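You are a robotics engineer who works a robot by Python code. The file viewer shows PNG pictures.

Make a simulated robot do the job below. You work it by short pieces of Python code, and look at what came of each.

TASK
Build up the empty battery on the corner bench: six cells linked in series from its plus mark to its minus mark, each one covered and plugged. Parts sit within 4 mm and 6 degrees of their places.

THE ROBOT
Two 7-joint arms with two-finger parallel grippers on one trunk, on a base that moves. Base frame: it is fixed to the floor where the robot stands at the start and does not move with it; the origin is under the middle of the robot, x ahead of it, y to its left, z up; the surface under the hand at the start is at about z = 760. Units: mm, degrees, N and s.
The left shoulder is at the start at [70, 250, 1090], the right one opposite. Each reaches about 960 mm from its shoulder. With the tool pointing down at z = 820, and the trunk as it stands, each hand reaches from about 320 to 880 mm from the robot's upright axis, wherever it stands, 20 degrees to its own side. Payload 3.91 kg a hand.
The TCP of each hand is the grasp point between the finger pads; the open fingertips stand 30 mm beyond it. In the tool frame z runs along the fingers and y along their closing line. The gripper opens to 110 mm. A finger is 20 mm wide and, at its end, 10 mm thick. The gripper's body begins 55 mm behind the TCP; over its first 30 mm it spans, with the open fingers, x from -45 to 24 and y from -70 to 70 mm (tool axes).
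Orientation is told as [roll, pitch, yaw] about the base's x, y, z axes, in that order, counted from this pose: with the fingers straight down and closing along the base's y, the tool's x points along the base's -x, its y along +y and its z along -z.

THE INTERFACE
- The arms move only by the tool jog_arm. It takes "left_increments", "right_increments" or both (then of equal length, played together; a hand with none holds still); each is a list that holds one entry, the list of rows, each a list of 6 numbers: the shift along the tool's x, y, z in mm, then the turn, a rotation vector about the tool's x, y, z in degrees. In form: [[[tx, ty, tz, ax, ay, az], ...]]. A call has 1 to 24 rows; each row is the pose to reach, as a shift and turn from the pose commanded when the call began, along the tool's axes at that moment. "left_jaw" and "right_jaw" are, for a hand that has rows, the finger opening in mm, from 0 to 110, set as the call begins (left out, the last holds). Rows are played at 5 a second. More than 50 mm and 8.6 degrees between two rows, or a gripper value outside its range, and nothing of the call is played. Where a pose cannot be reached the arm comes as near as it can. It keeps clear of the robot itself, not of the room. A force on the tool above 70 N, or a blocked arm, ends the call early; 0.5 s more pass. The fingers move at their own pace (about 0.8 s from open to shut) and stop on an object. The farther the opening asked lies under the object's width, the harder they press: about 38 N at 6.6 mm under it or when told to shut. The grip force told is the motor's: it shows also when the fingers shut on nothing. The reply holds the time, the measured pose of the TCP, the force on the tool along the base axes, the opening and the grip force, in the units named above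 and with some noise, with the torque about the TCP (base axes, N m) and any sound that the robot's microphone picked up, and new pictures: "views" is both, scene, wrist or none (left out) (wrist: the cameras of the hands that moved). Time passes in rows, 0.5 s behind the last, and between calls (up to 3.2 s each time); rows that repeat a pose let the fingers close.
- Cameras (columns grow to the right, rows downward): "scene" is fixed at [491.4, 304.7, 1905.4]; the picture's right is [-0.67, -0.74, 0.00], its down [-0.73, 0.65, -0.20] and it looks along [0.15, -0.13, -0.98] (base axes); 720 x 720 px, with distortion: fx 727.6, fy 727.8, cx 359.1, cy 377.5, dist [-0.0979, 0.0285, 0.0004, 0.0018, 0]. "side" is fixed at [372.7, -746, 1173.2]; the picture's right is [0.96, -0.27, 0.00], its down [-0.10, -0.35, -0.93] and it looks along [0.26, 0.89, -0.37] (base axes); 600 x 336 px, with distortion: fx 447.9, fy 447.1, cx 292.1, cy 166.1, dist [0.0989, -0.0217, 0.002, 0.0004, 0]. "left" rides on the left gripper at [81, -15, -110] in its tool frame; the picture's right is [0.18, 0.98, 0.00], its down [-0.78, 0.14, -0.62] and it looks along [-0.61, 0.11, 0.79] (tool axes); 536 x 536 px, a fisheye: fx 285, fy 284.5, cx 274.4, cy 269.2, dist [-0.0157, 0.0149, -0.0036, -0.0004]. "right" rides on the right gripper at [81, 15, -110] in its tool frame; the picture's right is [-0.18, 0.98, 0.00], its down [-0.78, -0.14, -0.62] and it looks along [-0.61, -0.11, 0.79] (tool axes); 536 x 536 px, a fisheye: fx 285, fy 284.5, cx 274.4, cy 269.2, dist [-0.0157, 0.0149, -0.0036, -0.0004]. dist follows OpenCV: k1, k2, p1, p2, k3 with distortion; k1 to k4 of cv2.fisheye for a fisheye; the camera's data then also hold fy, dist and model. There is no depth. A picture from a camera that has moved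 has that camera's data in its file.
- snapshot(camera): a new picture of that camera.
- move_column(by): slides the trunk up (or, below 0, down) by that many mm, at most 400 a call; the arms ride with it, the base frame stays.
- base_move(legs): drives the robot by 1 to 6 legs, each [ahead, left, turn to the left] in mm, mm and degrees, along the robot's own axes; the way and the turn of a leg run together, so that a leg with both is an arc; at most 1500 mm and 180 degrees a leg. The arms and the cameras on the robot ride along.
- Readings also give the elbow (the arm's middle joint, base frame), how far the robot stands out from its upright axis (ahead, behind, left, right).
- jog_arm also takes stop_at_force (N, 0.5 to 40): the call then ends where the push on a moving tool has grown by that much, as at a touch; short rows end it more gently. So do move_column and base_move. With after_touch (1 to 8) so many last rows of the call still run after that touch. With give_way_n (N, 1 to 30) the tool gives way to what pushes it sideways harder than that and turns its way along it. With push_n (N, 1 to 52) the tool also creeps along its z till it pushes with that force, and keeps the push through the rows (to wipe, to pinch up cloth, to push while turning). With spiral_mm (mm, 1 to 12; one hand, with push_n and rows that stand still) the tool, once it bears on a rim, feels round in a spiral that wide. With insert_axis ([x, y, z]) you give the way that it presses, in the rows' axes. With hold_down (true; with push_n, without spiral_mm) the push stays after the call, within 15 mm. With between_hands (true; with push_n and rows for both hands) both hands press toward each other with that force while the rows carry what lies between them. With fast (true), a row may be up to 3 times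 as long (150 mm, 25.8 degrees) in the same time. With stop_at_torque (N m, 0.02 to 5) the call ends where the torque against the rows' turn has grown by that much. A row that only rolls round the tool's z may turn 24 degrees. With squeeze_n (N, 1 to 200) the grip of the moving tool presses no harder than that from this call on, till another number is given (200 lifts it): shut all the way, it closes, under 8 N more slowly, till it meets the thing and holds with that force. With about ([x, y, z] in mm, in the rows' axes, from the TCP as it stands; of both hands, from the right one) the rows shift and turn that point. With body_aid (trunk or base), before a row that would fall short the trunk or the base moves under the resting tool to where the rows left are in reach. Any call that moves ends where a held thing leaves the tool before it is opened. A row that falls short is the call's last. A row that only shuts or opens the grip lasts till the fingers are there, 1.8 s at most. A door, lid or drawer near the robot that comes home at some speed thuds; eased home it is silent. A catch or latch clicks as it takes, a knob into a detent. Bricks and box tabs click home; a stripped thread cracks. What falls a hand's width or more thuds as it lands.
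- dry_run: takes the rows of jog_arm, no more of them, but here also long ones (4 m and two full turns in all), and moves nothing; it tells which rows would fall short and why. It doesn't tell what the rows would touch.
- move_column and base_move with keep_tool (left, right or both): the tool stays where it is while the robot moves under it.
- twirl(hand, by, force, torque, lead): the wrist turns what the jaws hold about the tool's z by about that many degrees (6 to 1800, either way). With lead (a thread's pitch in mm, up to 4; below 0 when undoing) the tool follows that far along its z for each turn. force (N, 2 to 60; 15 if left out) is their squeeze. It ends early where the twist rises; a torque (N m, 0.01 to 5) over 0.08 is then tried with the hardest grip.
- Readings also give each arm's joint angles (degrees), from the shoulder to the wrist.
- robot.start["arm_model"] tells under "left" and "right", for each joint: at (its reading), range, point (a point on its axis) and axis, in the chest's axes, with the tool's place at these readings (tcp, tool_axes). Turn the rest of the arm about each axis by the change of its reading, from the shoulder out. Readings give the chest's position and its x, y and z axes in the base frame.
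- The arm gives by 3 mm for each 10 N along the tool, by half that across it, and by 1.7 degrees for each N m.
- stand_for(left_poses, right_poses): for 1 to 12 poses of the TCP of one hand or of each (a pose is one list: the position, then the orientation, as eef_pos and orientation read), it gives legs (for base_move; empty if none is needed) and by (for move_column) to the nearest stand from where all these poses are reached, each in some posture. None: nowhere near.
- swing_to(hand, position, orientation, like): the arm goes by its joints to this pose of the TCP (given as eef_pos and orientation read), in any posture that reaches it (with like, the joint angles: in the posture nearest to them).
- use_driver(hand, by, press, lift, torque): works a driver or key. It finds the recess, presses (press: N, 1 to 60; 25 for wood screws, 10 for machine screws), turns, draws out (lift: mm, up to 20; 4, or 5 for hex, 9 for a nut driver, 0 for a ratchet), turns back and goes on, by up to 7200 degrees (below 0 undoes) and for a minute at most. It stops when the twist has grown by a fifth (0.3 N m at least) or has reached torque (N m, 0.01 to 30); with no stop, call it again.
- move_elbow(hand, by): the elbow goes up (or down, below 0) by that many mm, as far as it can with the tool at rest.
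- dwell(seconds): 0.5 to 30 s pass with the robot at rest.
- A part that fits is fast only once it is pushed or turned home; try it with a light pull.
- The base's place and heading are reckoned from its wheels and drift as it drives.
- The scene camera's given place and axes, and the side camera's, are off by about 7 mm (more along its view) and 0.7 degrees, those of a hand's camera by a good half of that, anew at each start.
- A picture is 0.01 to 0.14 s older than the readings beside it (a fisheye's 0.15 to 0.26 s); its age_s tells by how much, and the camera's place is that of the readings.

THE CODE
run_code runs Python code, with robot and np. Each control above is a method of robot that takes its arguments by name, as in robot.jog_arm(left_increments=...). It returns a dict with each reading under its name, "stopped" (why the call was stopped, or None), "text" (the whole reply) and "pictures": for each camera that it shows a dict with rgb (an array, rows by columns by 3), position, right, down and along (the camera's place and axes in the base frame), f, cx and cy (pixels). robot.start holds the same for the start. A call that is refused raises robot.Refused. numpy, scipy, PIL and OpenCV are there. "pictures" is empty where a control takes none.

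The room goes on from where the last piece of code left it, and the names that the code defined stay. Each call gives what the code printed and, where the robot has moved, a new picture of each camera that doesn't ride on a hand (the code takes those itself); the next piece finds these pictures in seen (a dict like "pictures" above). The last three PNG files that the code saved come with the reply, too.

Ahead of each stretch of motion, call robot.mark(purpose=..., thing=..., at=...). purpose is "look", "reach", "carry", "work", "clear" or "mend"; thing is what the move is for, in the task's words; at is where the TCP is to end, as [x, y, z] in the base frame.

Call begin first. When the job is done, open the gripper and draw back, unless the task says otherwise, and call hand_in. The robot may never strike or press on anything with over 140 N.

Request:
begin()

```text
The code runs in /workdir/runs/start0.
time: 0.0
left_eef_pos: [571.6, 392.4, 1139.9]
left_orientation: [0.0, 0.1, 0.0]
left_force: [1.6, 0.7, -0.5]
left_torque: [0.03, 0.02, -0.03]
left_opening: 110.3
left_gripper_force: 0.1
left_joint angles: [109.4, 57.2, -80.5, 90.6, -78.4, 115.3, -143.2]
left_elbow: [290.4, 575.2, 1169.1]
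right_eef_pos: [484.4, -129.0, 1159.8]
right_orientation: [0.0, 0.1, 0.0]
right_force: [-0.4, 0.4, -0.1]
right_torque: [0.01, 0.05, -0.02]
right_opening: 110.2
right_gripper_force: 0.1
right_joint angles: [105.1, 33.0, -67.5, 105.1, -68.0, 115.2, -100.3]
right_elbow: [402.5, -449.8, 1187.7]
trunk travel left (down, up): [-525.0, 415.0]
robot x, y, heading: [3.6, 1.7, -0.0]
stands out: [629.0, 290.0, 652.0, 530.0]
chest position: [4.0, 0.3, 1089.9]
chest axes: [[1.0, 0.0, -0.0038], [0.0, 1.0, -0.0008], [0.0038, 0.0008, 1.0]]
at 0 s; pictures: scene, side
```

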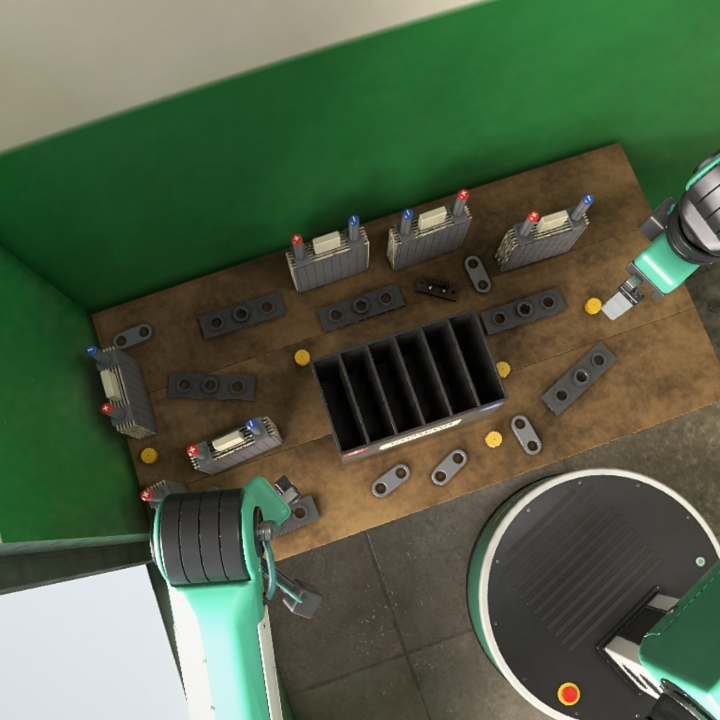

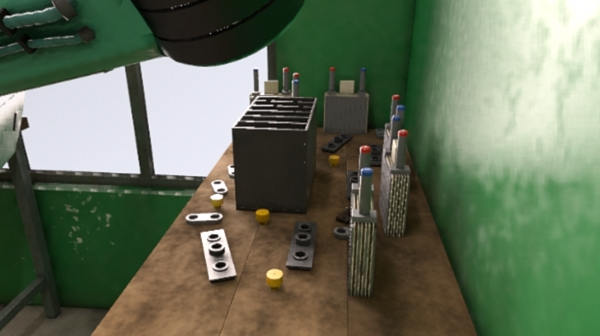

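```python
import cv2, json
from PIL import Image
print(robot.start.keys())
print(robot.start['arm_model'])
P={}
for c in ['scene','side','left','right']:
    r=robot.snapshot(camera=c)
    p=r['pictures'][c]; P[c]=p
    print(c,{k:v for k,v in p.items() if k!='rgb'}, p['rgb'].shape)
def save(img,name,s=1,crop=None):
    a=img
    if crop: a=a[crop[1]:crop[3],crop[0]:crop[2]]
    a=cv2.resize(np.ascontiguousarray(a),None,fx=s,fy=s,interpolation=cv2.INTER_CUBIC)
    Image.fromarray(a).save(name)
save(P['scene']['rgb'],'a.png',2.5,(70,130,680,580))
save(P['left']['rgb'],'b.png',2)
save(P['right']['rgb'],'c.png',2)
```

```text
dict_keys(['stopped', 'text', 'time', 'left_eef_pos', 'left_orientation', 'left_force', 'left_torque', 'left_opening', 'left_gripper_force', 'left_joint angles', 'left_elbow', 'right_eef_pos', 'right_orientation', 'right_force', 'right_torque', 'right_opening', 'right_gripper_force', 'right_joint angles', 'right_elbow', 'trunk travel left (down, up)', 'robot x, y, heading', 'stands out', 'chest position', 'chest axes', 'pictures', 'arm_model'])
{'left': {'at': [109.35, 57.24, -80.49, 90.55, -78.38, 115.27, -143.15], 'range': [[-66.0, 170.0], [-23.0, 147.0], [-147.0, 147.0], [2.0, 144.0], [-164.0, 164.0], [-115.0, 115.0], [-172.0, 172.0]], 'point': [[65.8, 173.5, 0.7], [65.8, 249.1, 0.8], [127.0, 350.0, 22.6], [284.3, 574.7, 82.2], [380.0, 527.3, 137.0], [561.5, 390.9, 245.5], [561.8, 390.9, 190.5]], 'axis': [[0.0, -1.0, -0.0008], [-0.335, -0.0008, 0.9422], [-0.5099, -0.8408, -0.182], [0.4613, -0.0887, -0.8828], [-0.7212, 0.5421, -0.4313], [0.5991, 0.8006, 0.0044], [-0.0065, -0.0006, 1.0]], 'slides': [False, False, False, False, False, False, False], 'tcp': [562.7, 391.0, 55.5], 'tool_axes': [[-1.0, -0.0006, -0.0065], [-0.0006, 1.0, 0.0006], [0.0065, 0.0006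, -1.0]]}, 'right': {'at': [105.1, 32.95, -67.54, 105.11, -68.02, 115.16, -100.33], 'range': [[-66.0, 170.0], [-23.0, 147.0], [-147.0, 147.0], [2.0, 144.0], [-164.0, 164.0], [-115.0, 115.0], [-172.0, 172.0]], 'point': [[65.8, -175.3, 0.4], [65.8, -250.9, 0.4], [162.9, -316.2, 26.9], [397.2, -453.0, 98.9], [433.8, -354.1, 156.4], [473.9, -130.2, 263.8], [474.3, -130.1, 208.8]], 'axis': [[0.0, -1.0, -0.0008], [0.2642, 0.0008, -0.9645], [0.8093, -0.5441, 0.2213], [-0.4446, -0.3212, 0.8362], [0.1597, 0.8901, 0.4269], [-0.9837, 0.1796, -0.0065], [0.0067, 0.0007, -1.0]], 'slides': [False, False, False, False, False, False, False], 'tcp': [475.2, -130.0, 73.8], 'tool_axes': [[-1.0, 0.0003, -0.0067], [0.0003, 1.0, 0.0007], [0.0067, 0.0007, -1.0]]}}
scene {'position': array([ 491.4,  304.7, 1905.4]), 'right': array([-0.668 , -0.7442,  0.    ]), 'down': array([-0.7296,  0.6549, -0.1968]), 'along': array([ 0.1465, -0.1315, -0.9804]), 'f': 727.6, 'cx': 359.1, 'cy': 377.5, 'fy': 727.8, 'dist': array([-0.0979,  0.0285,  0.0004,  0.0018,  0.    ]), 'model': 'radial', 'age_s': 0.077} (720, 720, 3)
side {'position': array([ 372.7, -746. , 1173.2]), 'right': array([ 0.9615, -0.2748,  0.    ]), 'down': array([-0.1012, -0.354 , -0.9297]), 'along': array([ 0.2555,  0.8939, -0.3682]), 'f': 447.9, 'cx': 292.1, 'cy': 166.1, 'fy': 447.1, 'dist': array([ 0.0989, -0.0217,  0.002 ,  0.0004,  0.    ]), 'model': 'radial', 'age_s': 0.089} (336, 600, 3)
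left {'position': array([ 490.6,  379.1, 1250.2]), 'right': array([-1.779e-01,  9.841e-01, -4.000e-04]), 'down': array([0.7765, 0.1407, 0.6142]), 'along': array([ 0.6045,  0.1089, -0.7891]), 'f': 285.0, 'cx': 274.4, 'cy': 269.2, 'fy': 284.5, 'dist': array([-0.0157,  0.0149, -0.0036, -0.0004]), 'model': 'fisheye', 'age_s': 0.165} (536, 536, 3)
right {'position': array([ 405.1, -114.2, 1271.1]), 'right': array([1.782e-01, 9.840e-01, 3.000e-04]), 'down': array([ 0.7766, -0.1408,  0.6141]), 'along': array([ 0.6043, -0.1092, -0.7893]), 'f': 285.0, 'cx': 274.4, 'cy': 269.2, 'fy': 284.5, 'dist': array([-0.0157,  0.0149, -0.0036, -0.0004]), 'model': 'fisheye', 'age_s': 0.201} (536, 536, 3)
at 0 s; pictures: a.png, b.png, c.png
```

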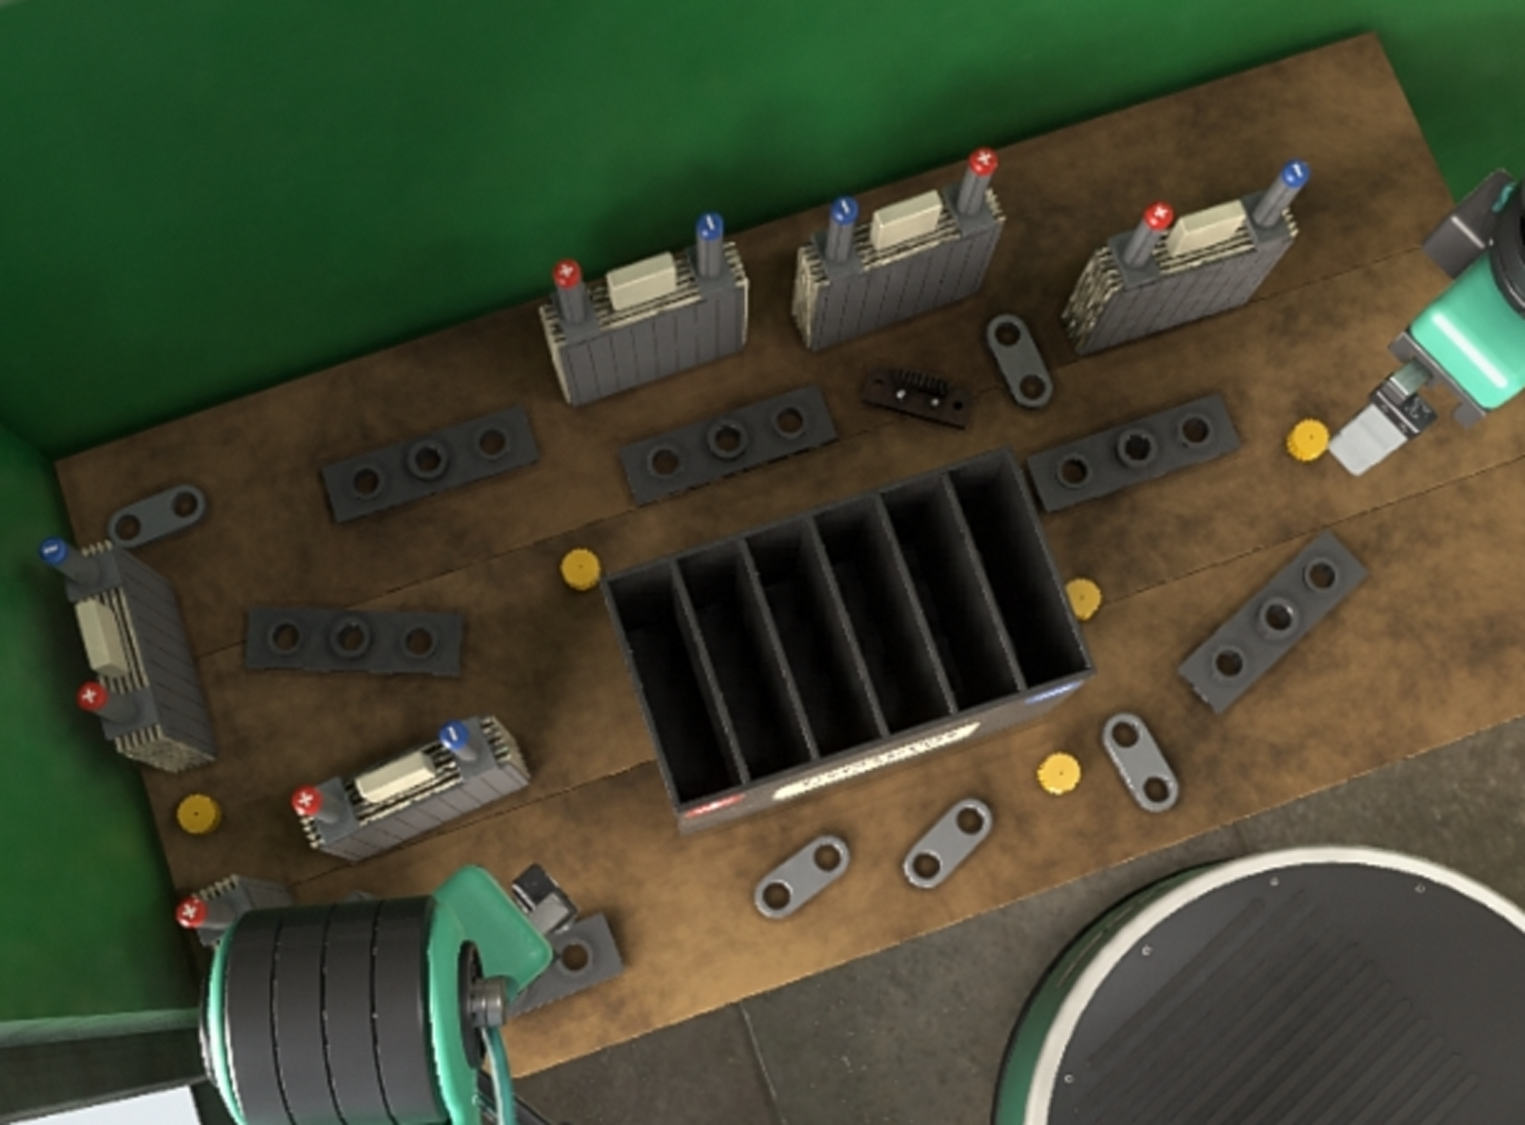

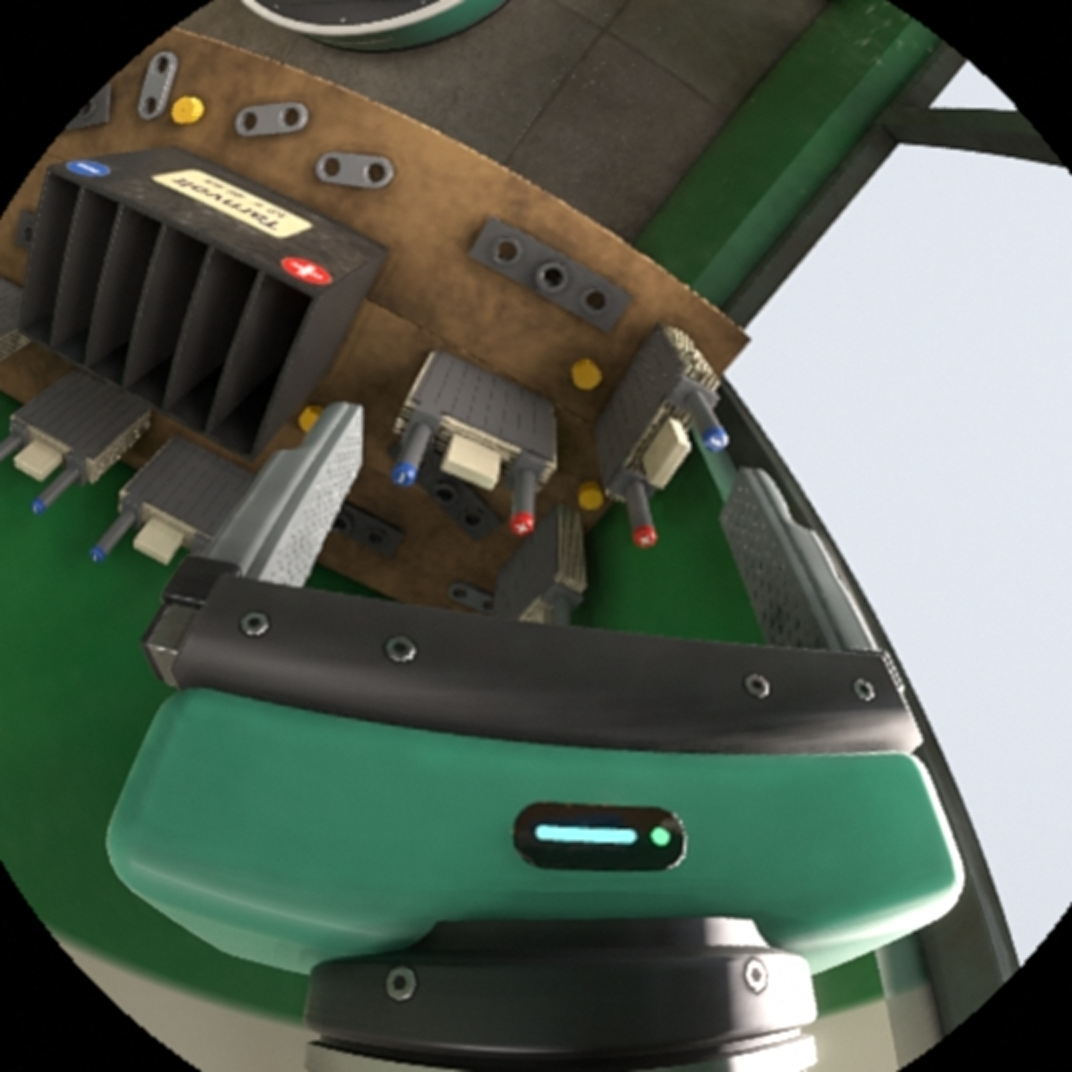

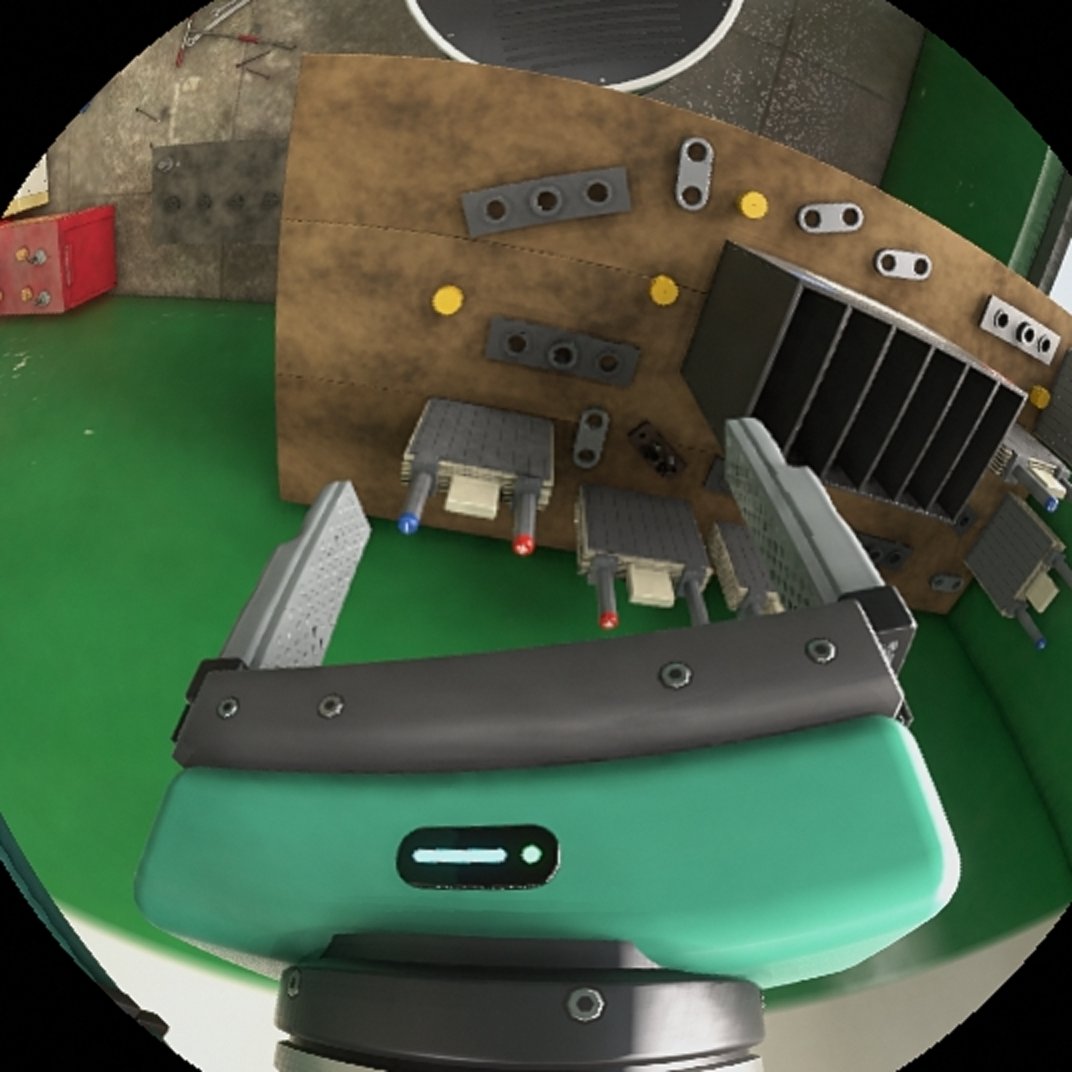

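```python
from scipy.spatial.transform import Rotation as Rot
from scipy.optimize import least_squares
def camR(p): return np.array([p['right'],p['down'],p['along']],float)
def orth(R):
    u,s,vt=np.linalg.svd(R); return u@vt
def proj(p,X):
    X=np.atleast_2d(np.array(X,float)); R=orth(camR(p)); c=(X-np.array(p['position']))@R.T
    d=p['dist']
    if p['model']=='fisheye':
        r=np.hypot(c[:,0],c[:,1]); th=np.arctan2(r,c[:,2])
        td=th*(1+d[0]*th**2+d[1]*th**4+d[2]*th**6+d[3]*th**8)
        x=c[:,0]/np.maximum(r,1e-9)*td; y=c[:,1]/np.maximum(r,1e-9)*td
    else:
        a=c[:,0]/c[:,2]; b=c[:,1]/c[:,2]; r2=a*a+b*b
        k=1+d[0]*r2+d[1]*r2**2+d[4]*r2**3
        x=a*k+2*d[2]*a*b+d[3]*(r2+2*a*a); y=b*k+d[2]*(r2+2*b*b)+2*d[3]*a*b
    return np.stack([p['f']*x+p['cx'],p['fy']*y+p['cy']],1)
def ray(p,uv):
    uv=np.atleast_2d(np.array(uv,float)); d=p['dist']
    x=(uv[:,0]-p['cx'])/p['f']; y=(uv[:,1]-p['cy'])/p['fy']
    if p['model']=='fisheye':
        td=np.hypot(x,y); th=td.copy()
        for i in range(20): th=td/(1+d[0]*th**2+d[1]*th**4+d[2]*th**6+d[3]*th**8)
        s=np.sin(th)/np.maximum(td,1e-9); c=np.stack([x*s,y*s,np.cos(th)],1)
    else:
        a,b=x.copy(),y.copy()
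        for i in range(30):
            r2=a*a+b*b; k=1+d[0]*r2+d[1]*r2**2+d[4]*r2**3
            a=(x-(2*d[2]*a*b+d[3]*(r2+2*a*a)))/k; b=(y-(d[2]*(r2+2*b*b)+2*d[3]*a*b))/k
        c=np.stack([a,b,np.ones_like(a)],1); c/=np.linalg.norm(c,axis=1)[:,None]
    return c@orth(camR(p))
def onz(p,uv,z):
    r=ray(p,uv); o=np.array(p['position']); t=(z-o[2])/r[:,2]; return o+r*t[:,None]
def tri(obs):
    A=np.zeros((3,3)); b=np.zeros(3)
    for p,uv in obs:
        r=ray(p,uv)[0]; M=np.eye(3)-np.outer(r,r); A+=M; b+=M@np.array(p['position'])
    X=np.linalg.solve(A,b)
    return X,[np.round(proj(p,X)[0]-np.array(uv),1) for p,uv in obs]
np.set_printoptions(precision=1,suppress=True,linewidth=160)
def avg(c,n=6):
    ps=[robot.snapshot(camera=c)['pictures'][c] for i in range(n)]
    p=dict(ps[0]); p['rgb']=np.mean([q['rgb'].astype(float) for q in ps],0).round().astype(np.uint8)
    for k in ['position','right','down','along']: p[k]=np.mean([q[k] for q in ps],0)
    return p
for c in P: P[c]=avg(c)
P0=dict(P)
def zoom(p,name,crop,s,gamma=1.0,grid=10,pts=None):
    img=p['rgb'] if isinstance(p,dict) else p
    x0,y0,x1,y1=crop
    a=img[y0:y1,x0:x1].astype(np.float32)/255
    a=(a**gamma*255).astype(np.uint8)
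    a=cv2.resize(a,None,fx=s,fy=s,interpolation=cv2.INTER_CUBIC)
    a=np.ascontiguousarray(a)
    if grid:
        for x in range((x0//grid+1)*grid,x1,grid):
            X=int((x-x0+.5)*s); cv2.line(a,(X,0),(X,8),(255,255,0),1)
            if x%(2*grid)==0: cv2.putText(a,str(x),(X-12,20),0,0.4,(255,255,0),1)
        for y in range((y0//grid+1)*grid,y1,grid):
            Y=int((y-y0+.5)*s); cv2.line(a,(0,Y),(8,Y),(255,255,0),1)
            if y%(2*grid)==0: cv2.putText(a,str(y),(10,Y+4),0,0.4,(255,255,0),1)
    if pts is not None:
        for u,v in pts:
            cv2.drawMarker(a,(int((u-x0+.5)*s),int((v-y0+.5)*s)),(0,255,255),cv2.MARKER_CROSS,9,1)
    Image.fromarray(a).save(name)
zoom(P['side'],'a.png',(170,50,450,310),4,0.7)
zoom(P['scene'],'b.png',(270,170,630,510),3.5,0.7)
zoom(P['scene'],'c.png',(70,270,350,560),4,0.7)
print(onz(P['scene'],[[93,314],[620,144],[275,560],[720,405]],760))
```

```text
[[1037.8  408.2  760. ]
 [ 668.1 -468.6  760. ]
 [ 535.9  439.   760. ]
 [ 236.5 -255.4  760. ]]
at 0 s; pictures: a.png, b.png, c.png
```

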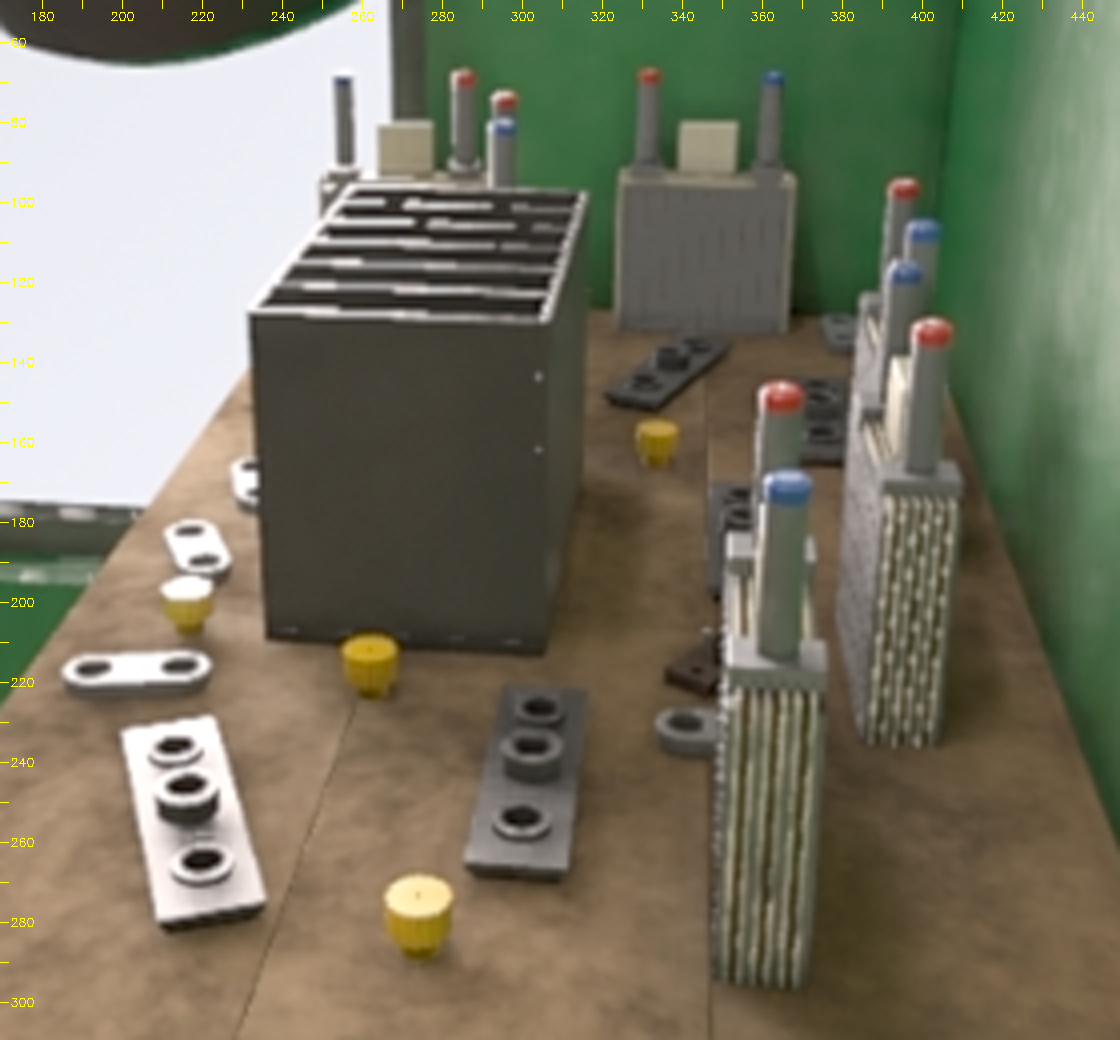

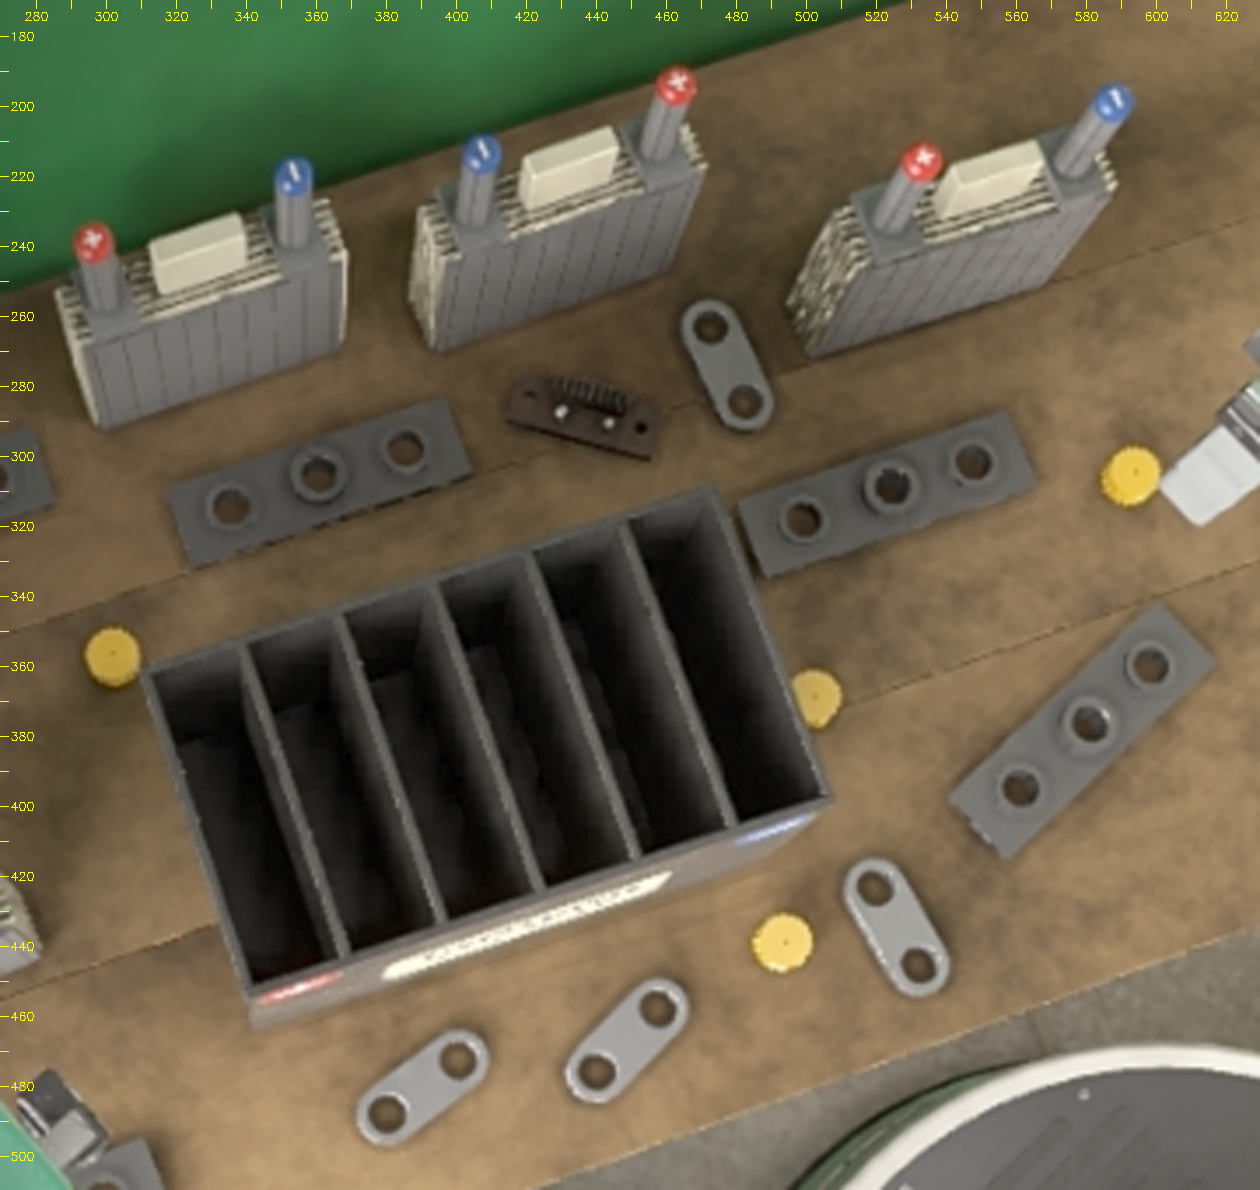

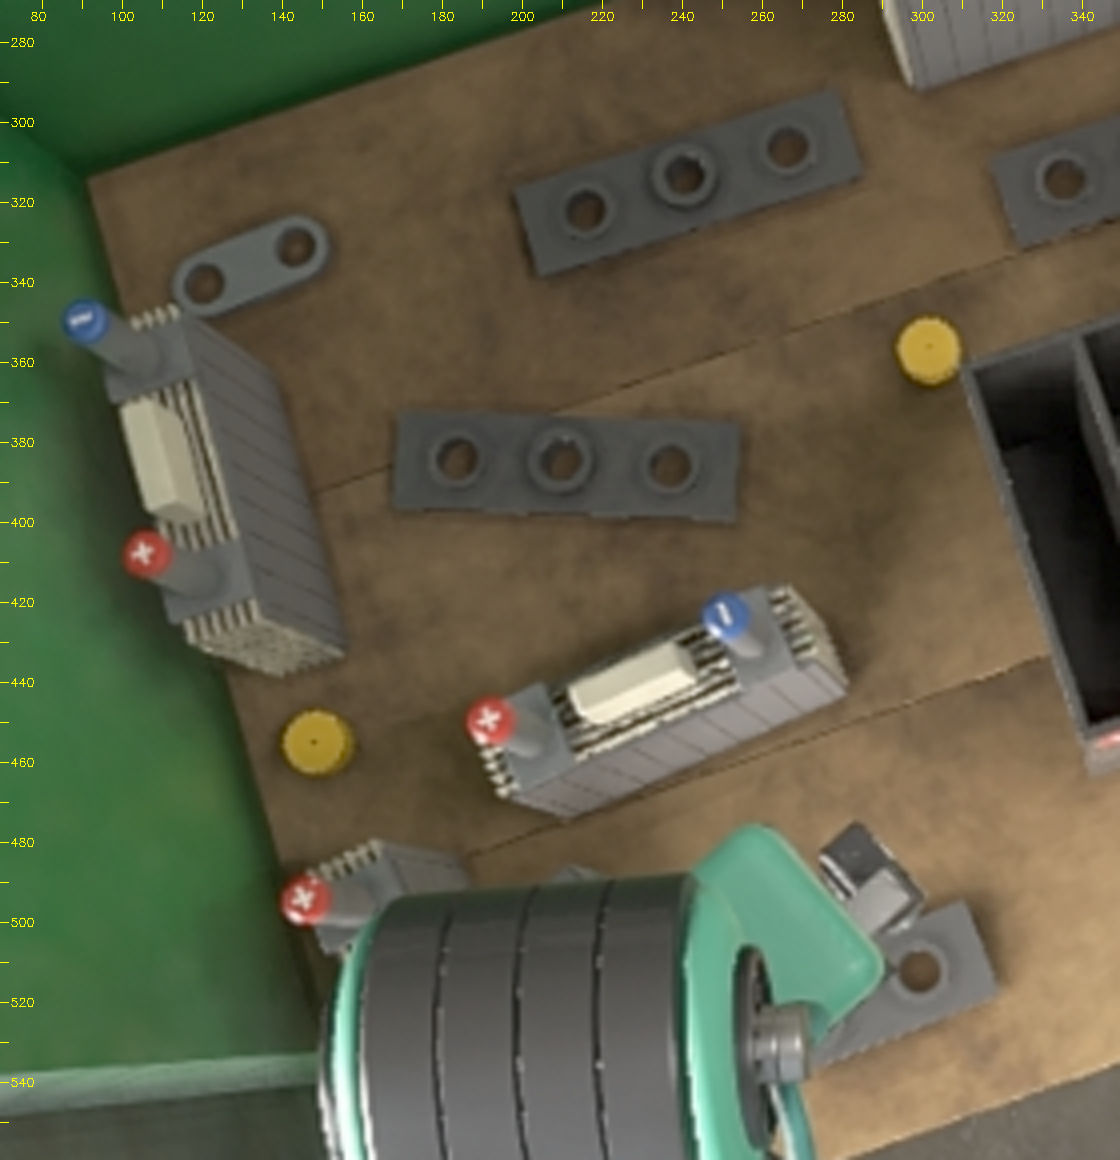

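```python
zoom(P['left'],'a.png',(0,10,200,300),4.5,0.7)
zoom(P['left'],'b.png',(180,90,390,320),5,0.7)
zoom(P['right'],'c.png',(190,50,536,340),4,0.7)
```

```text
at 0 s; pictures: a.png, b.png, c.png
```

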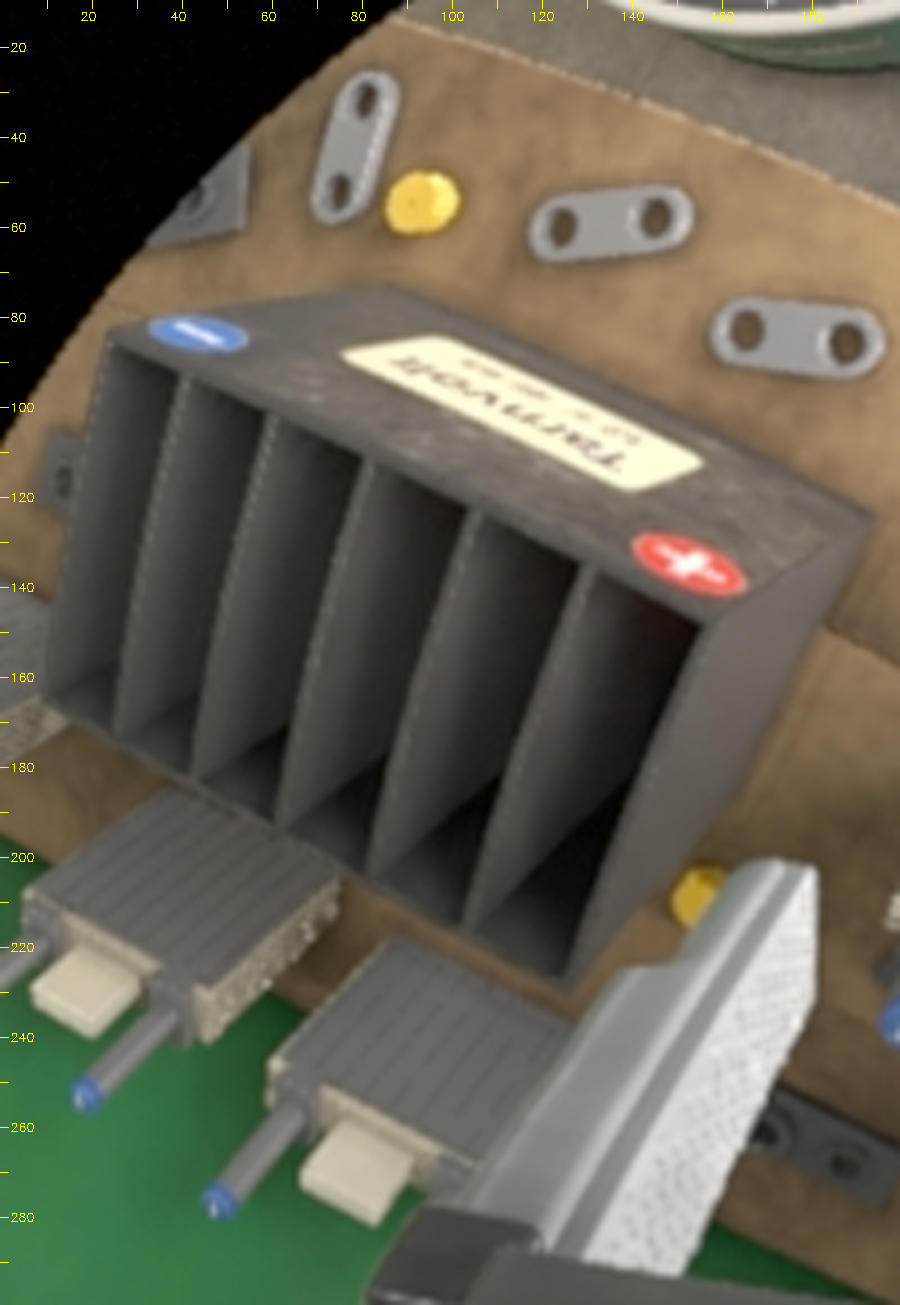

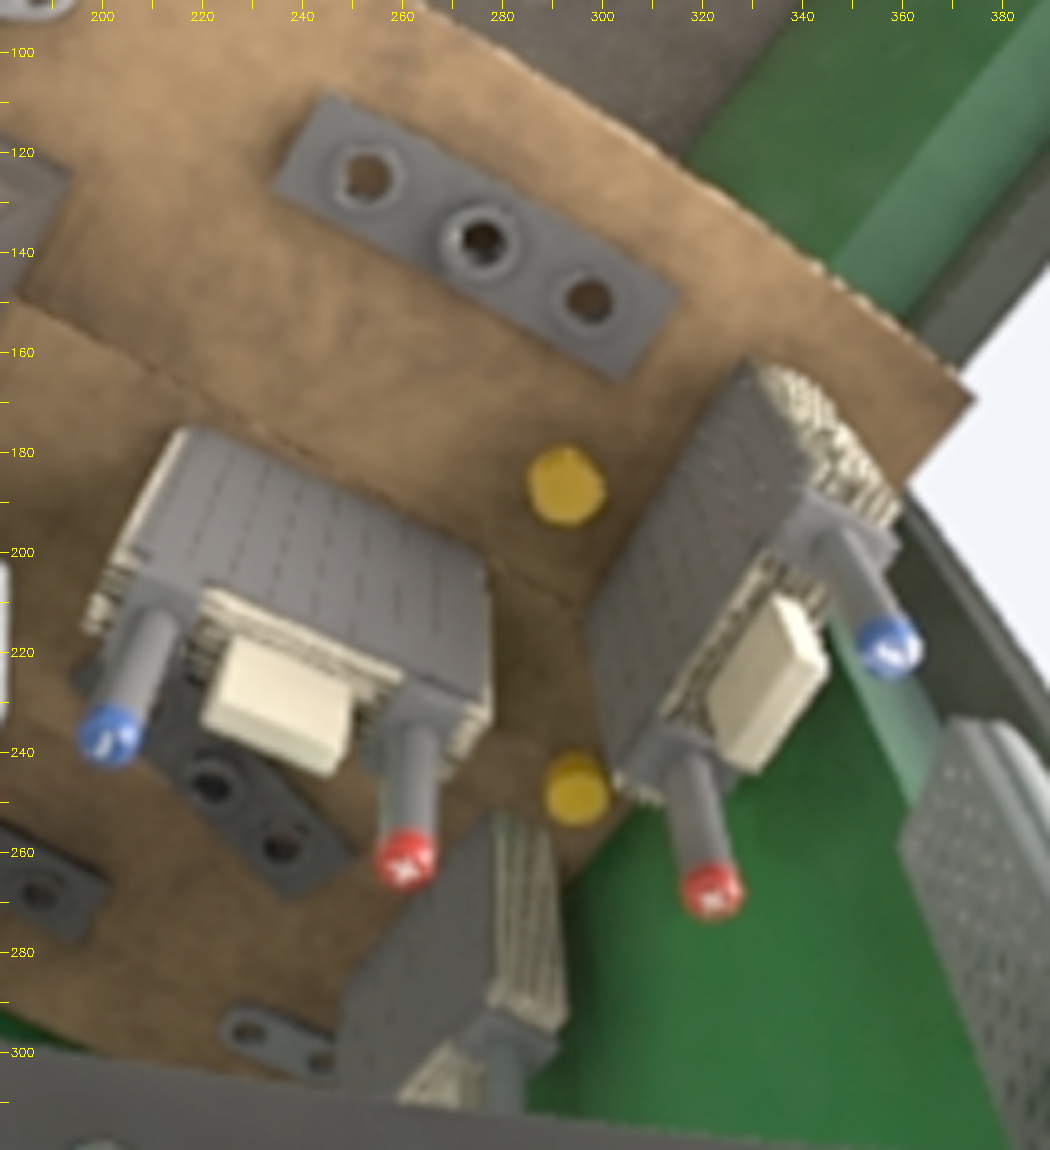

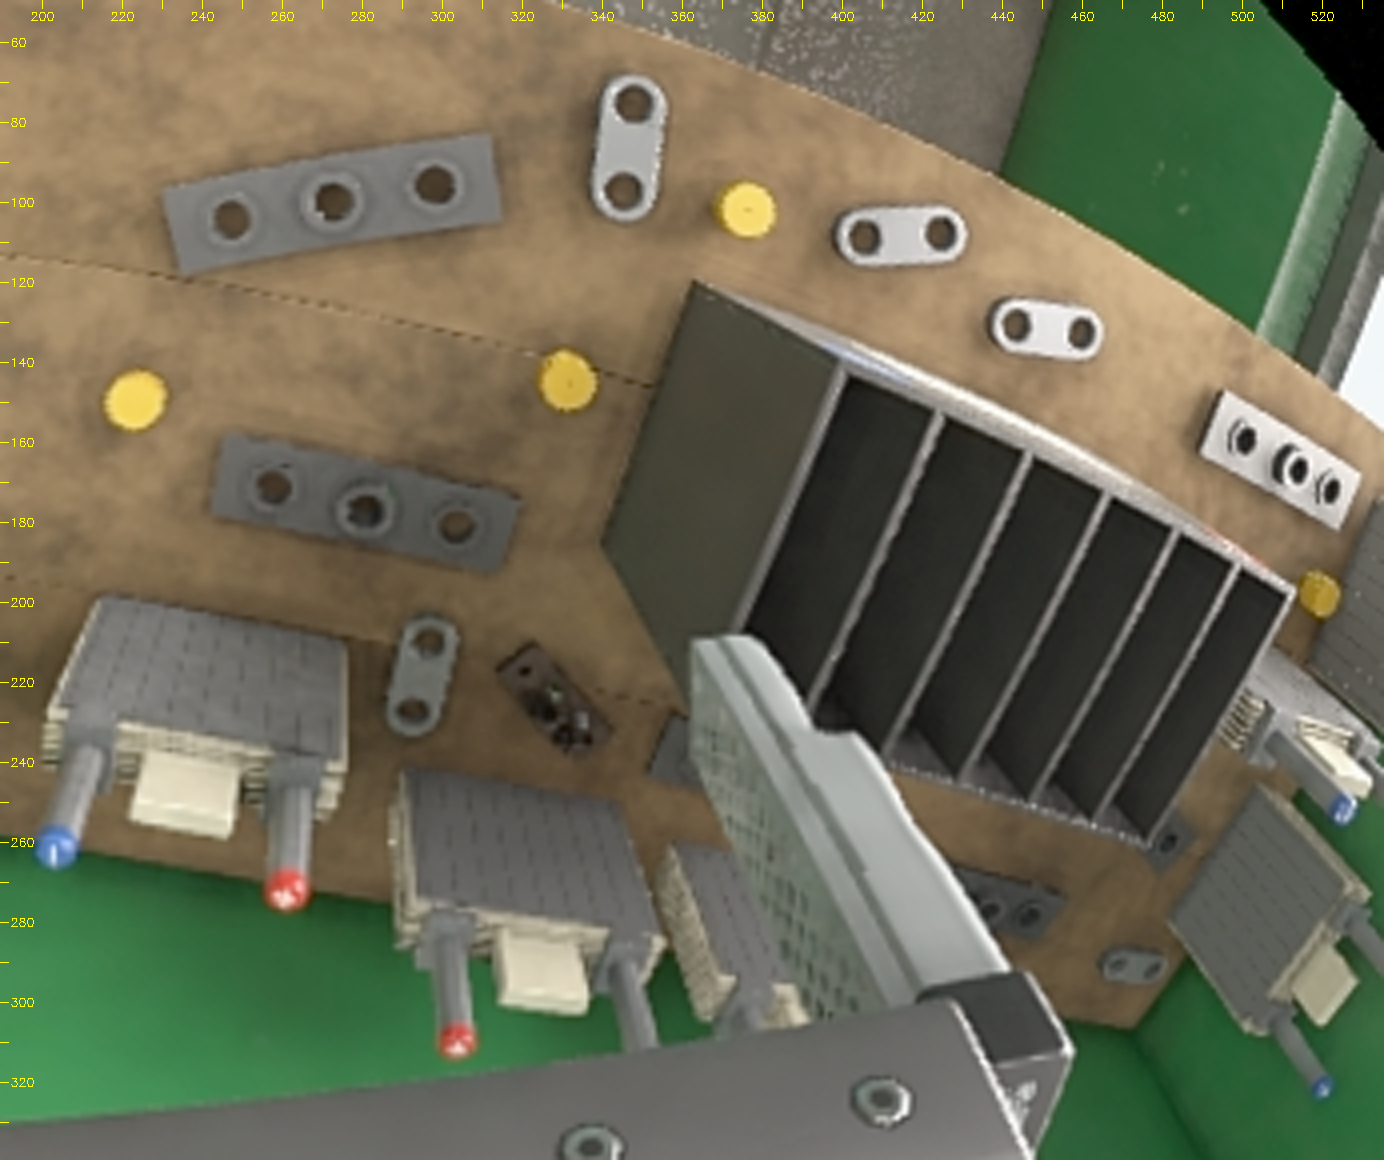

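```python
def Z(x0,y0,s): return lambda X,Y:(x0+X/s-.5+.5/s,y0+Y/s-.5+.5/s)
sb=Z(270,170,3.5); sc=Z(70,270,4); sd=Z(170,50,4); rr=Z(190,50,4); la=Z(0,10,4.5); lb=Z(180,90,5)
O={'scene':{'Ar':sb(922,160),'Ab':sb(1114,101),'Bb':sb(483,152),'Br':sb(677,85),'Cr':sb(93,241),'Cb':sb(294,175),
 'Db':sc(84,319),'Dr':sc(146,551),'Er':sc(489,719),'Eb':sc(725,613),'Fr':sc(305,898),
 'K1a':sb(1019,789),'K1m':sb(1088,721),'K1b':sb(1150,664),'K2a':sb(803,519),'K2m':sb(892,486),'K2b':sb(973,463),
 'K3a':sb(231,507),'K3m':sb(318,476),'K3b':sb(405,451),'K4a':sc(585,210),'K4m':sc(685,175),'K4b':sc(787,147),
 'K5a':sc(457,459),'K5m':sc(561,460),'K5b':sc(670,466),'K6b':sc(920,970),
 'L1a':sb(875,887),'L1b':sb(918,965),'L2a':sb(596,1071),'L2b':sb(657,1008),'L3a':sb(386,1112),'L3b':sb(457,1060),
 'L4a':sb(710,327),'L4b':sb(744,402),'L5a':sc(203,285),'L5b':sc(296,246),
 'G1':sb(1134,473),'G2':sb(815,696),'G3':sb(785,942),'G4':sb(113,654),'G5':sc(314,742),
 'tBL':sb(142,671),'tBR':sb(714,484),'tFR':sb(834,797),'tFL':sb(247,992),'bFL':sb(254,1029)},
 'side':{'tFR':sd(250,314),'tBR':sd(550,320),'tBL':sd(587,194),'tFL':sd(345,184),'bFR':sd(267,639),'bBR':sd(546,655),
 'Ab':sd(787,479),'Ar':sd(781,389),'Br':sd(932,326),'Bb':sd(905,268),'Cb':sd(924,226),'Cr':sd(904,185),'Db':sd(773,75),'Dr':sd(649,73),'Eb':sd(504,124),'Er':sd(505,96),'Fr':sd(464,74),'Fb':sd(343,80),
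 'G1':sd(418,894),'G2':sd(370,649),'G3':sd(187,588),'G4':sd(657,430),'L1b':sd(91,668),'L1a':sd(180,665),'L2b':sd(204,560),'L2a':sd(189,530),
 'K1b':sd(202,860),'K1m':sd(186,785),'K1a':sd(176,745),'K2b':sd(521,817),'K2m':sd(531,745),'K2a':sd(539,707),'L4b':sd(686,723)},
 'right':{'K1b':rr(231,218),'K1m':rr(332,201),'K1a':rr(435,185),'K2b':rr(273,486),'K2m':rr(365,509),'K2a':rr(456,525),
 'L1b':rr(634,103),'L1a':rr(624,190),'L2b':rr(864,238),'L2a':rr(941,233),'L3b':rr(1015,325),'L3a':rr(1082,333),'L4b':rr(429,641),'L4a':rr(413,709),'L5b':rr(1117,965),'L5a':rr(1153,968),
 'G1':rr(134,402),'G2':rr(569,383),'G3':rr(748,210),'G6':rr(1321,595),'K6b':rr(1245,440),'K6m':rr(1297,469),'K6a':rr(1331,490),
 'Ab':rr(56,851),'Ar':rr(287,893),'Br':rr(457,1043),'Db':rr(1323,1088),'Eb':rr(1345,811),
 'tFR':rr(840,362),'tFL':rr(1296,591),'tBL':rr(1149,846),'bFR':rr(694,281),'bBR':rr(601,543)},
 'left':{'L1b':la(366,100),'L1a':la(338,190),'G3':la(417,203),'L2b':la(561,227),'L2a':la(656,217),'L3b':la(746,330),'L3a':la(847,343),
 'tFR':la(110,333),'tFL':la(709,622),'tBL':la(568,989),'tBR':la(42,700),'bFL':la(875,516),'bFR':la(392,284),'Bb':la(85,1098),'Cb':la(219,1203),
 'K6b':lb(368,177),'K6m':lb(482,241),'K6a':lb(589,301),'G6':lb(566,488),'G5':lb(577,797),'Eb':lb(107,741),'Er':lb(405,868),'Fr':lb(712,897),'Fb':lb(891,654),
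 'K5m':lb(211,787),'K5a':lb(281,846),'L5b':lb(248,1031)}}
def adj(p,d):
    q=dict(p); R=orth(camR(p)); q['position']=np.array(p['position'])+d[:3]@R
    R2=Rot.from_rotvec(np.radians(d[3:6])).as_matrix()@R
    q['right'],q['down'],q['along']=R2; return q
names=sorted({k for c in O for k in O[c]})
X0={}
for k in names:
    ob=[(P0[c],O[c][k]) for c in O if k in O[c]]
    X0[k]=tri(ob)[0] if len(ob)>1 else onz(ob[0][0],ob[0][1],770)[0]
cams=list(O)
def grp(k):
    if k[0] in 'ABCDEF': return 'post'
    if k[0]=='K': return 'Km' if k[2]=='m' else 'Kh'
    return k[0]
groups=sorted({grp(k) for k in names})
def unpack(x):
    D={c:x[6*i:6*i+6] for i,c in enumerate(cams)}
    zs=dict(zip(groups,x[24:24+len(groups)])); xy=x[24+len(groups):].reshape(-1,2)
    return D,{k:np.array([*xy[i],zs[grp(k)]]) for i,k in enumerate(names)},zs
def res(x):
    D,X,zs=unpack(x); r=[]
    for c in cams:
        q=adj(P0[c],D[c]); ks=list(O[c])
        r+=list(((proj(q,[X[k] for k in ks])-np.array([O[c][k] for k in ks]))/0.5).ravel())
        s=(5,.45) if c in('scene','side') else (2.5,.25)
        r+=list(D[c][:3]/s[0])+list(D[c][3:]/s[1])
    return np.array(r)
x0=np.r_[np.zeros(24),[np.mean([X0[k][2] for k in names if grp(k)==g]) for g in groups],np.array([X0[k][:2] for k in names]).ravel()]
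sol=least_squares(res,x0,loss='soft_l1'); D,X,zs=unpack(sol.x)
print({c:np.round(D[c],2).tolist() for c in D}); print(zs)
for c in cams:
    q=adj(P0[c],D[c]); ks=list(O[c]); e=proj(q,[X[k] for k in ks])-np.array([O[c][k] for k in ks])
    print(c,np.sqrt((e**2).mean()),[(k,v.round(1)) for k,v in zip(ks,e) if np.abs(v).max()>1])
for k in names: print(k,X[k])
def seg(a,b):
    d=X[b]-X[a]; print(a,b,'mid',(X[a]+X[b])/2,'len %.1f ang %.1f'%(np.hypot(*d[:2]),np.degrees(np.arctan2(d[1],d[0]))))
for c in 'ABCDEF': seg(c+'r',c+'b')
for i in range(1,7): seg(f'K{i}a',f'K{i}b')
for i in range(1,6): seg(f'L{i}a',f'L{i}b')
seg('tFR','tFL');seg('tBR','tBL');seg('tFR','tBR');seg('tFL','tBL');seg('bFR','bFL');seg('bFR','bBR')
```

```text
{'scene': [-3.46, -15.61, -3.36, 0.28, -0.28, 0.05], 'side': [0.98, 2.21, 0.67, 0.72, -0.29, -0.13], 'right': [1.92, -4.18, -1.25, -0.13, 0.05, 0.09], 'left': [-2.44, 0.27, 0.15, 0.06, -0.08, 0.24]}
{'G': np.float64(781.7444695411912), 'Kh': np.float64(773.1422194268383), 'Km': np.float64(779.904977623178), 'L': np.float64(766.9438767790363), 'b': np.float64(760.4132050383007), 'post': np.float64(944.6362653555626), 't': np.float64(928.1578162668588)}
scene 0.17183485405024373 []
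side 0.40053294842087217 [('tFR', array([ 0.1, -1.3])), ('tFL', array([2.2, 0.1])), ('Fb', array([-0.2, -1.1]))]
right 0.2406776446848834 []
left 0.31084310656850794 [('tFL', array([ 1.3, -0.2]))]
Ab [ 618.  -255.2  944.6]
Ar [ 652.2 -176.2  944.6]
Bb [774.1 -43.4 944.6]
Br [ 742.6 -123.8  944.6]
Cb [818.   20.5 944.6]
Cr [850.4 100.1 944.6]
Db [919.6 417.7 944.6]
Dr [840.8 451.4 944.6]
Eb [692.9 317.2 944.6]
Er [718.8 399.5 944.6]
Fb [631.1 507.4 944.6]
Fr [713.7 483.7 944.6]
G1 [ 500.2 -220.1  781.7]
G2 [524.2 -34.  781.7]
G3 [452.7  53.8 781.7]
G4 [751.5 190.6 781.7]
G5 [793.5 473.8 781.7]
G6 [666.  440.5 781.7]
K1a [430.6 -77.1 773.1]
K1b [ 430.2 -163.5  773.1]
K1m [ 430.6 -120.4  779.9]
K2a [587.6 -91.2 773.1]
K2b [ 554.3 -170.2  773.1]
K2m [ 571.  -131.   779.9]
K3a [769.5 103.2 773.1]
K3b [735.7  24.9 773.1]
K3m [752.2  64.6 779.9]
K4a [890.2 256.7 773.1]
K4b [855.3 178.2 773.1]
K4m [872.  217.3 779.9]
K5a [845.3 360.5 773.1]
K5b [786.  298.8 773.1]
K5m [815.5 329.4 779.9]
K6a [599.8 435.4 773.1]
K6b [570.3 354.8 773.1]
K6m [584.6 395.7 779.9]
L1a [442.    2.9 766.9]
L1b [403.1  12.8 766.9]
L2a [466.3 154.4 766.9]
L2b [468.6 114.3 766.9]
L3a [515.4 236.6 766.9]
L3b [511.7 196.7 766.9]
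L4a [ 685.5 -125.9  766.9]
L4b [ 648.1 -112.2  766.9]
L5a [973.5 394.1 766.9]
L5b [960.5 354.9 766.9]
bBR [611.9 -23.  760.4]
bFL [583.2 254.5 760.4]
bFR [486.9  31.1 760.4]
tBL [706.7 200.6 928.2]
tBR [611.7 -22.1 928.2]
tFL [583.7 253.5 928.2]
tFR [487.6  31.6 928.2]
Ar Ab mid [ 635.1 -215.7  944.6] len 86.0 ang -113.4
Br Bb mid [758.4 -83.6 944.6] len 86.3 ang 68.6
Cr Cb mid [834.2  60.3 944.6] len 85.9 ang -112.2
Dr Db mid [880.2 434.5 944.6] len 85.7 ang -23.2
Er Eb mid [705.8 358.3 944.6] len 86.2 ang -107.4
Fr Fb mid [672.4 495.5 944.6] len 85.9 ang 164.0
K1a K1b mid [ 430.4 -120.3  773.1] len 86.3 ang -90.3
K2a K2b mid [ 571.  -130.7  773.1] len 85.8 ang -112.9
K3a K3b mid [752.6  64.1 773.1] len 85.4 ang -113.3
K4a K4b mid [872.8 217.4 773.1] len 85.9 ang -114.0
K5a K5b mid [815.7 329.6 773.1] len 85.6 ang -133.9
K6a K6b mid [585.  395.1 773.1] len 85.8 ang -110.1
L1a L1b mid [422.5   7.8 766.9] len 40.1 ang 165.7
L2a L2b mid [467.5 134.4 766.9] len 40.2 ang -86.7
L3a L3b mid [513.5 216.7 766.9] len 40.1 ang -95.4
L4a L4b mid [ 666.8 -119.   766.9] len 39.8 ang 159.9
L5a L5b mid [967.  374.5 766.9] len 41.3 ang -108.4
tFR tFL mid [535.7 142.6 928.2] len 241.8 ang 66.6
tBR tBL mid [659.2  89.2 928.2] len 242.1 ang 66.9
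tFR tBR mid [549.6   4.7 928.2] len 135.2 ang -23.4
tFL tBL mid [645.2 227.  928.2] len 133.9 ang -23.3
bFR bFL mid [535.  142.8 760.4] len 243.3 ang 66.7
bFR bBR mid [549.4   4.  760.4] len 136.3 ang -23.4
at 0 s; pictures: none, as the robot has not moved
```

```python
C0={c:adj(P0[c],D[c]) for c in cams}
zoom(P0['side'],'a.png',(315,60,380,140),14,0.7,5)
zoom(P0['left'],'b.png',(190,165,290,275),11,0.7,5)
zoom(P0['side'],'c.png',(180,190,330,300),9,0.7,5)
```

```text
at 0 s; pictures: a.png, b.png, c.png
```

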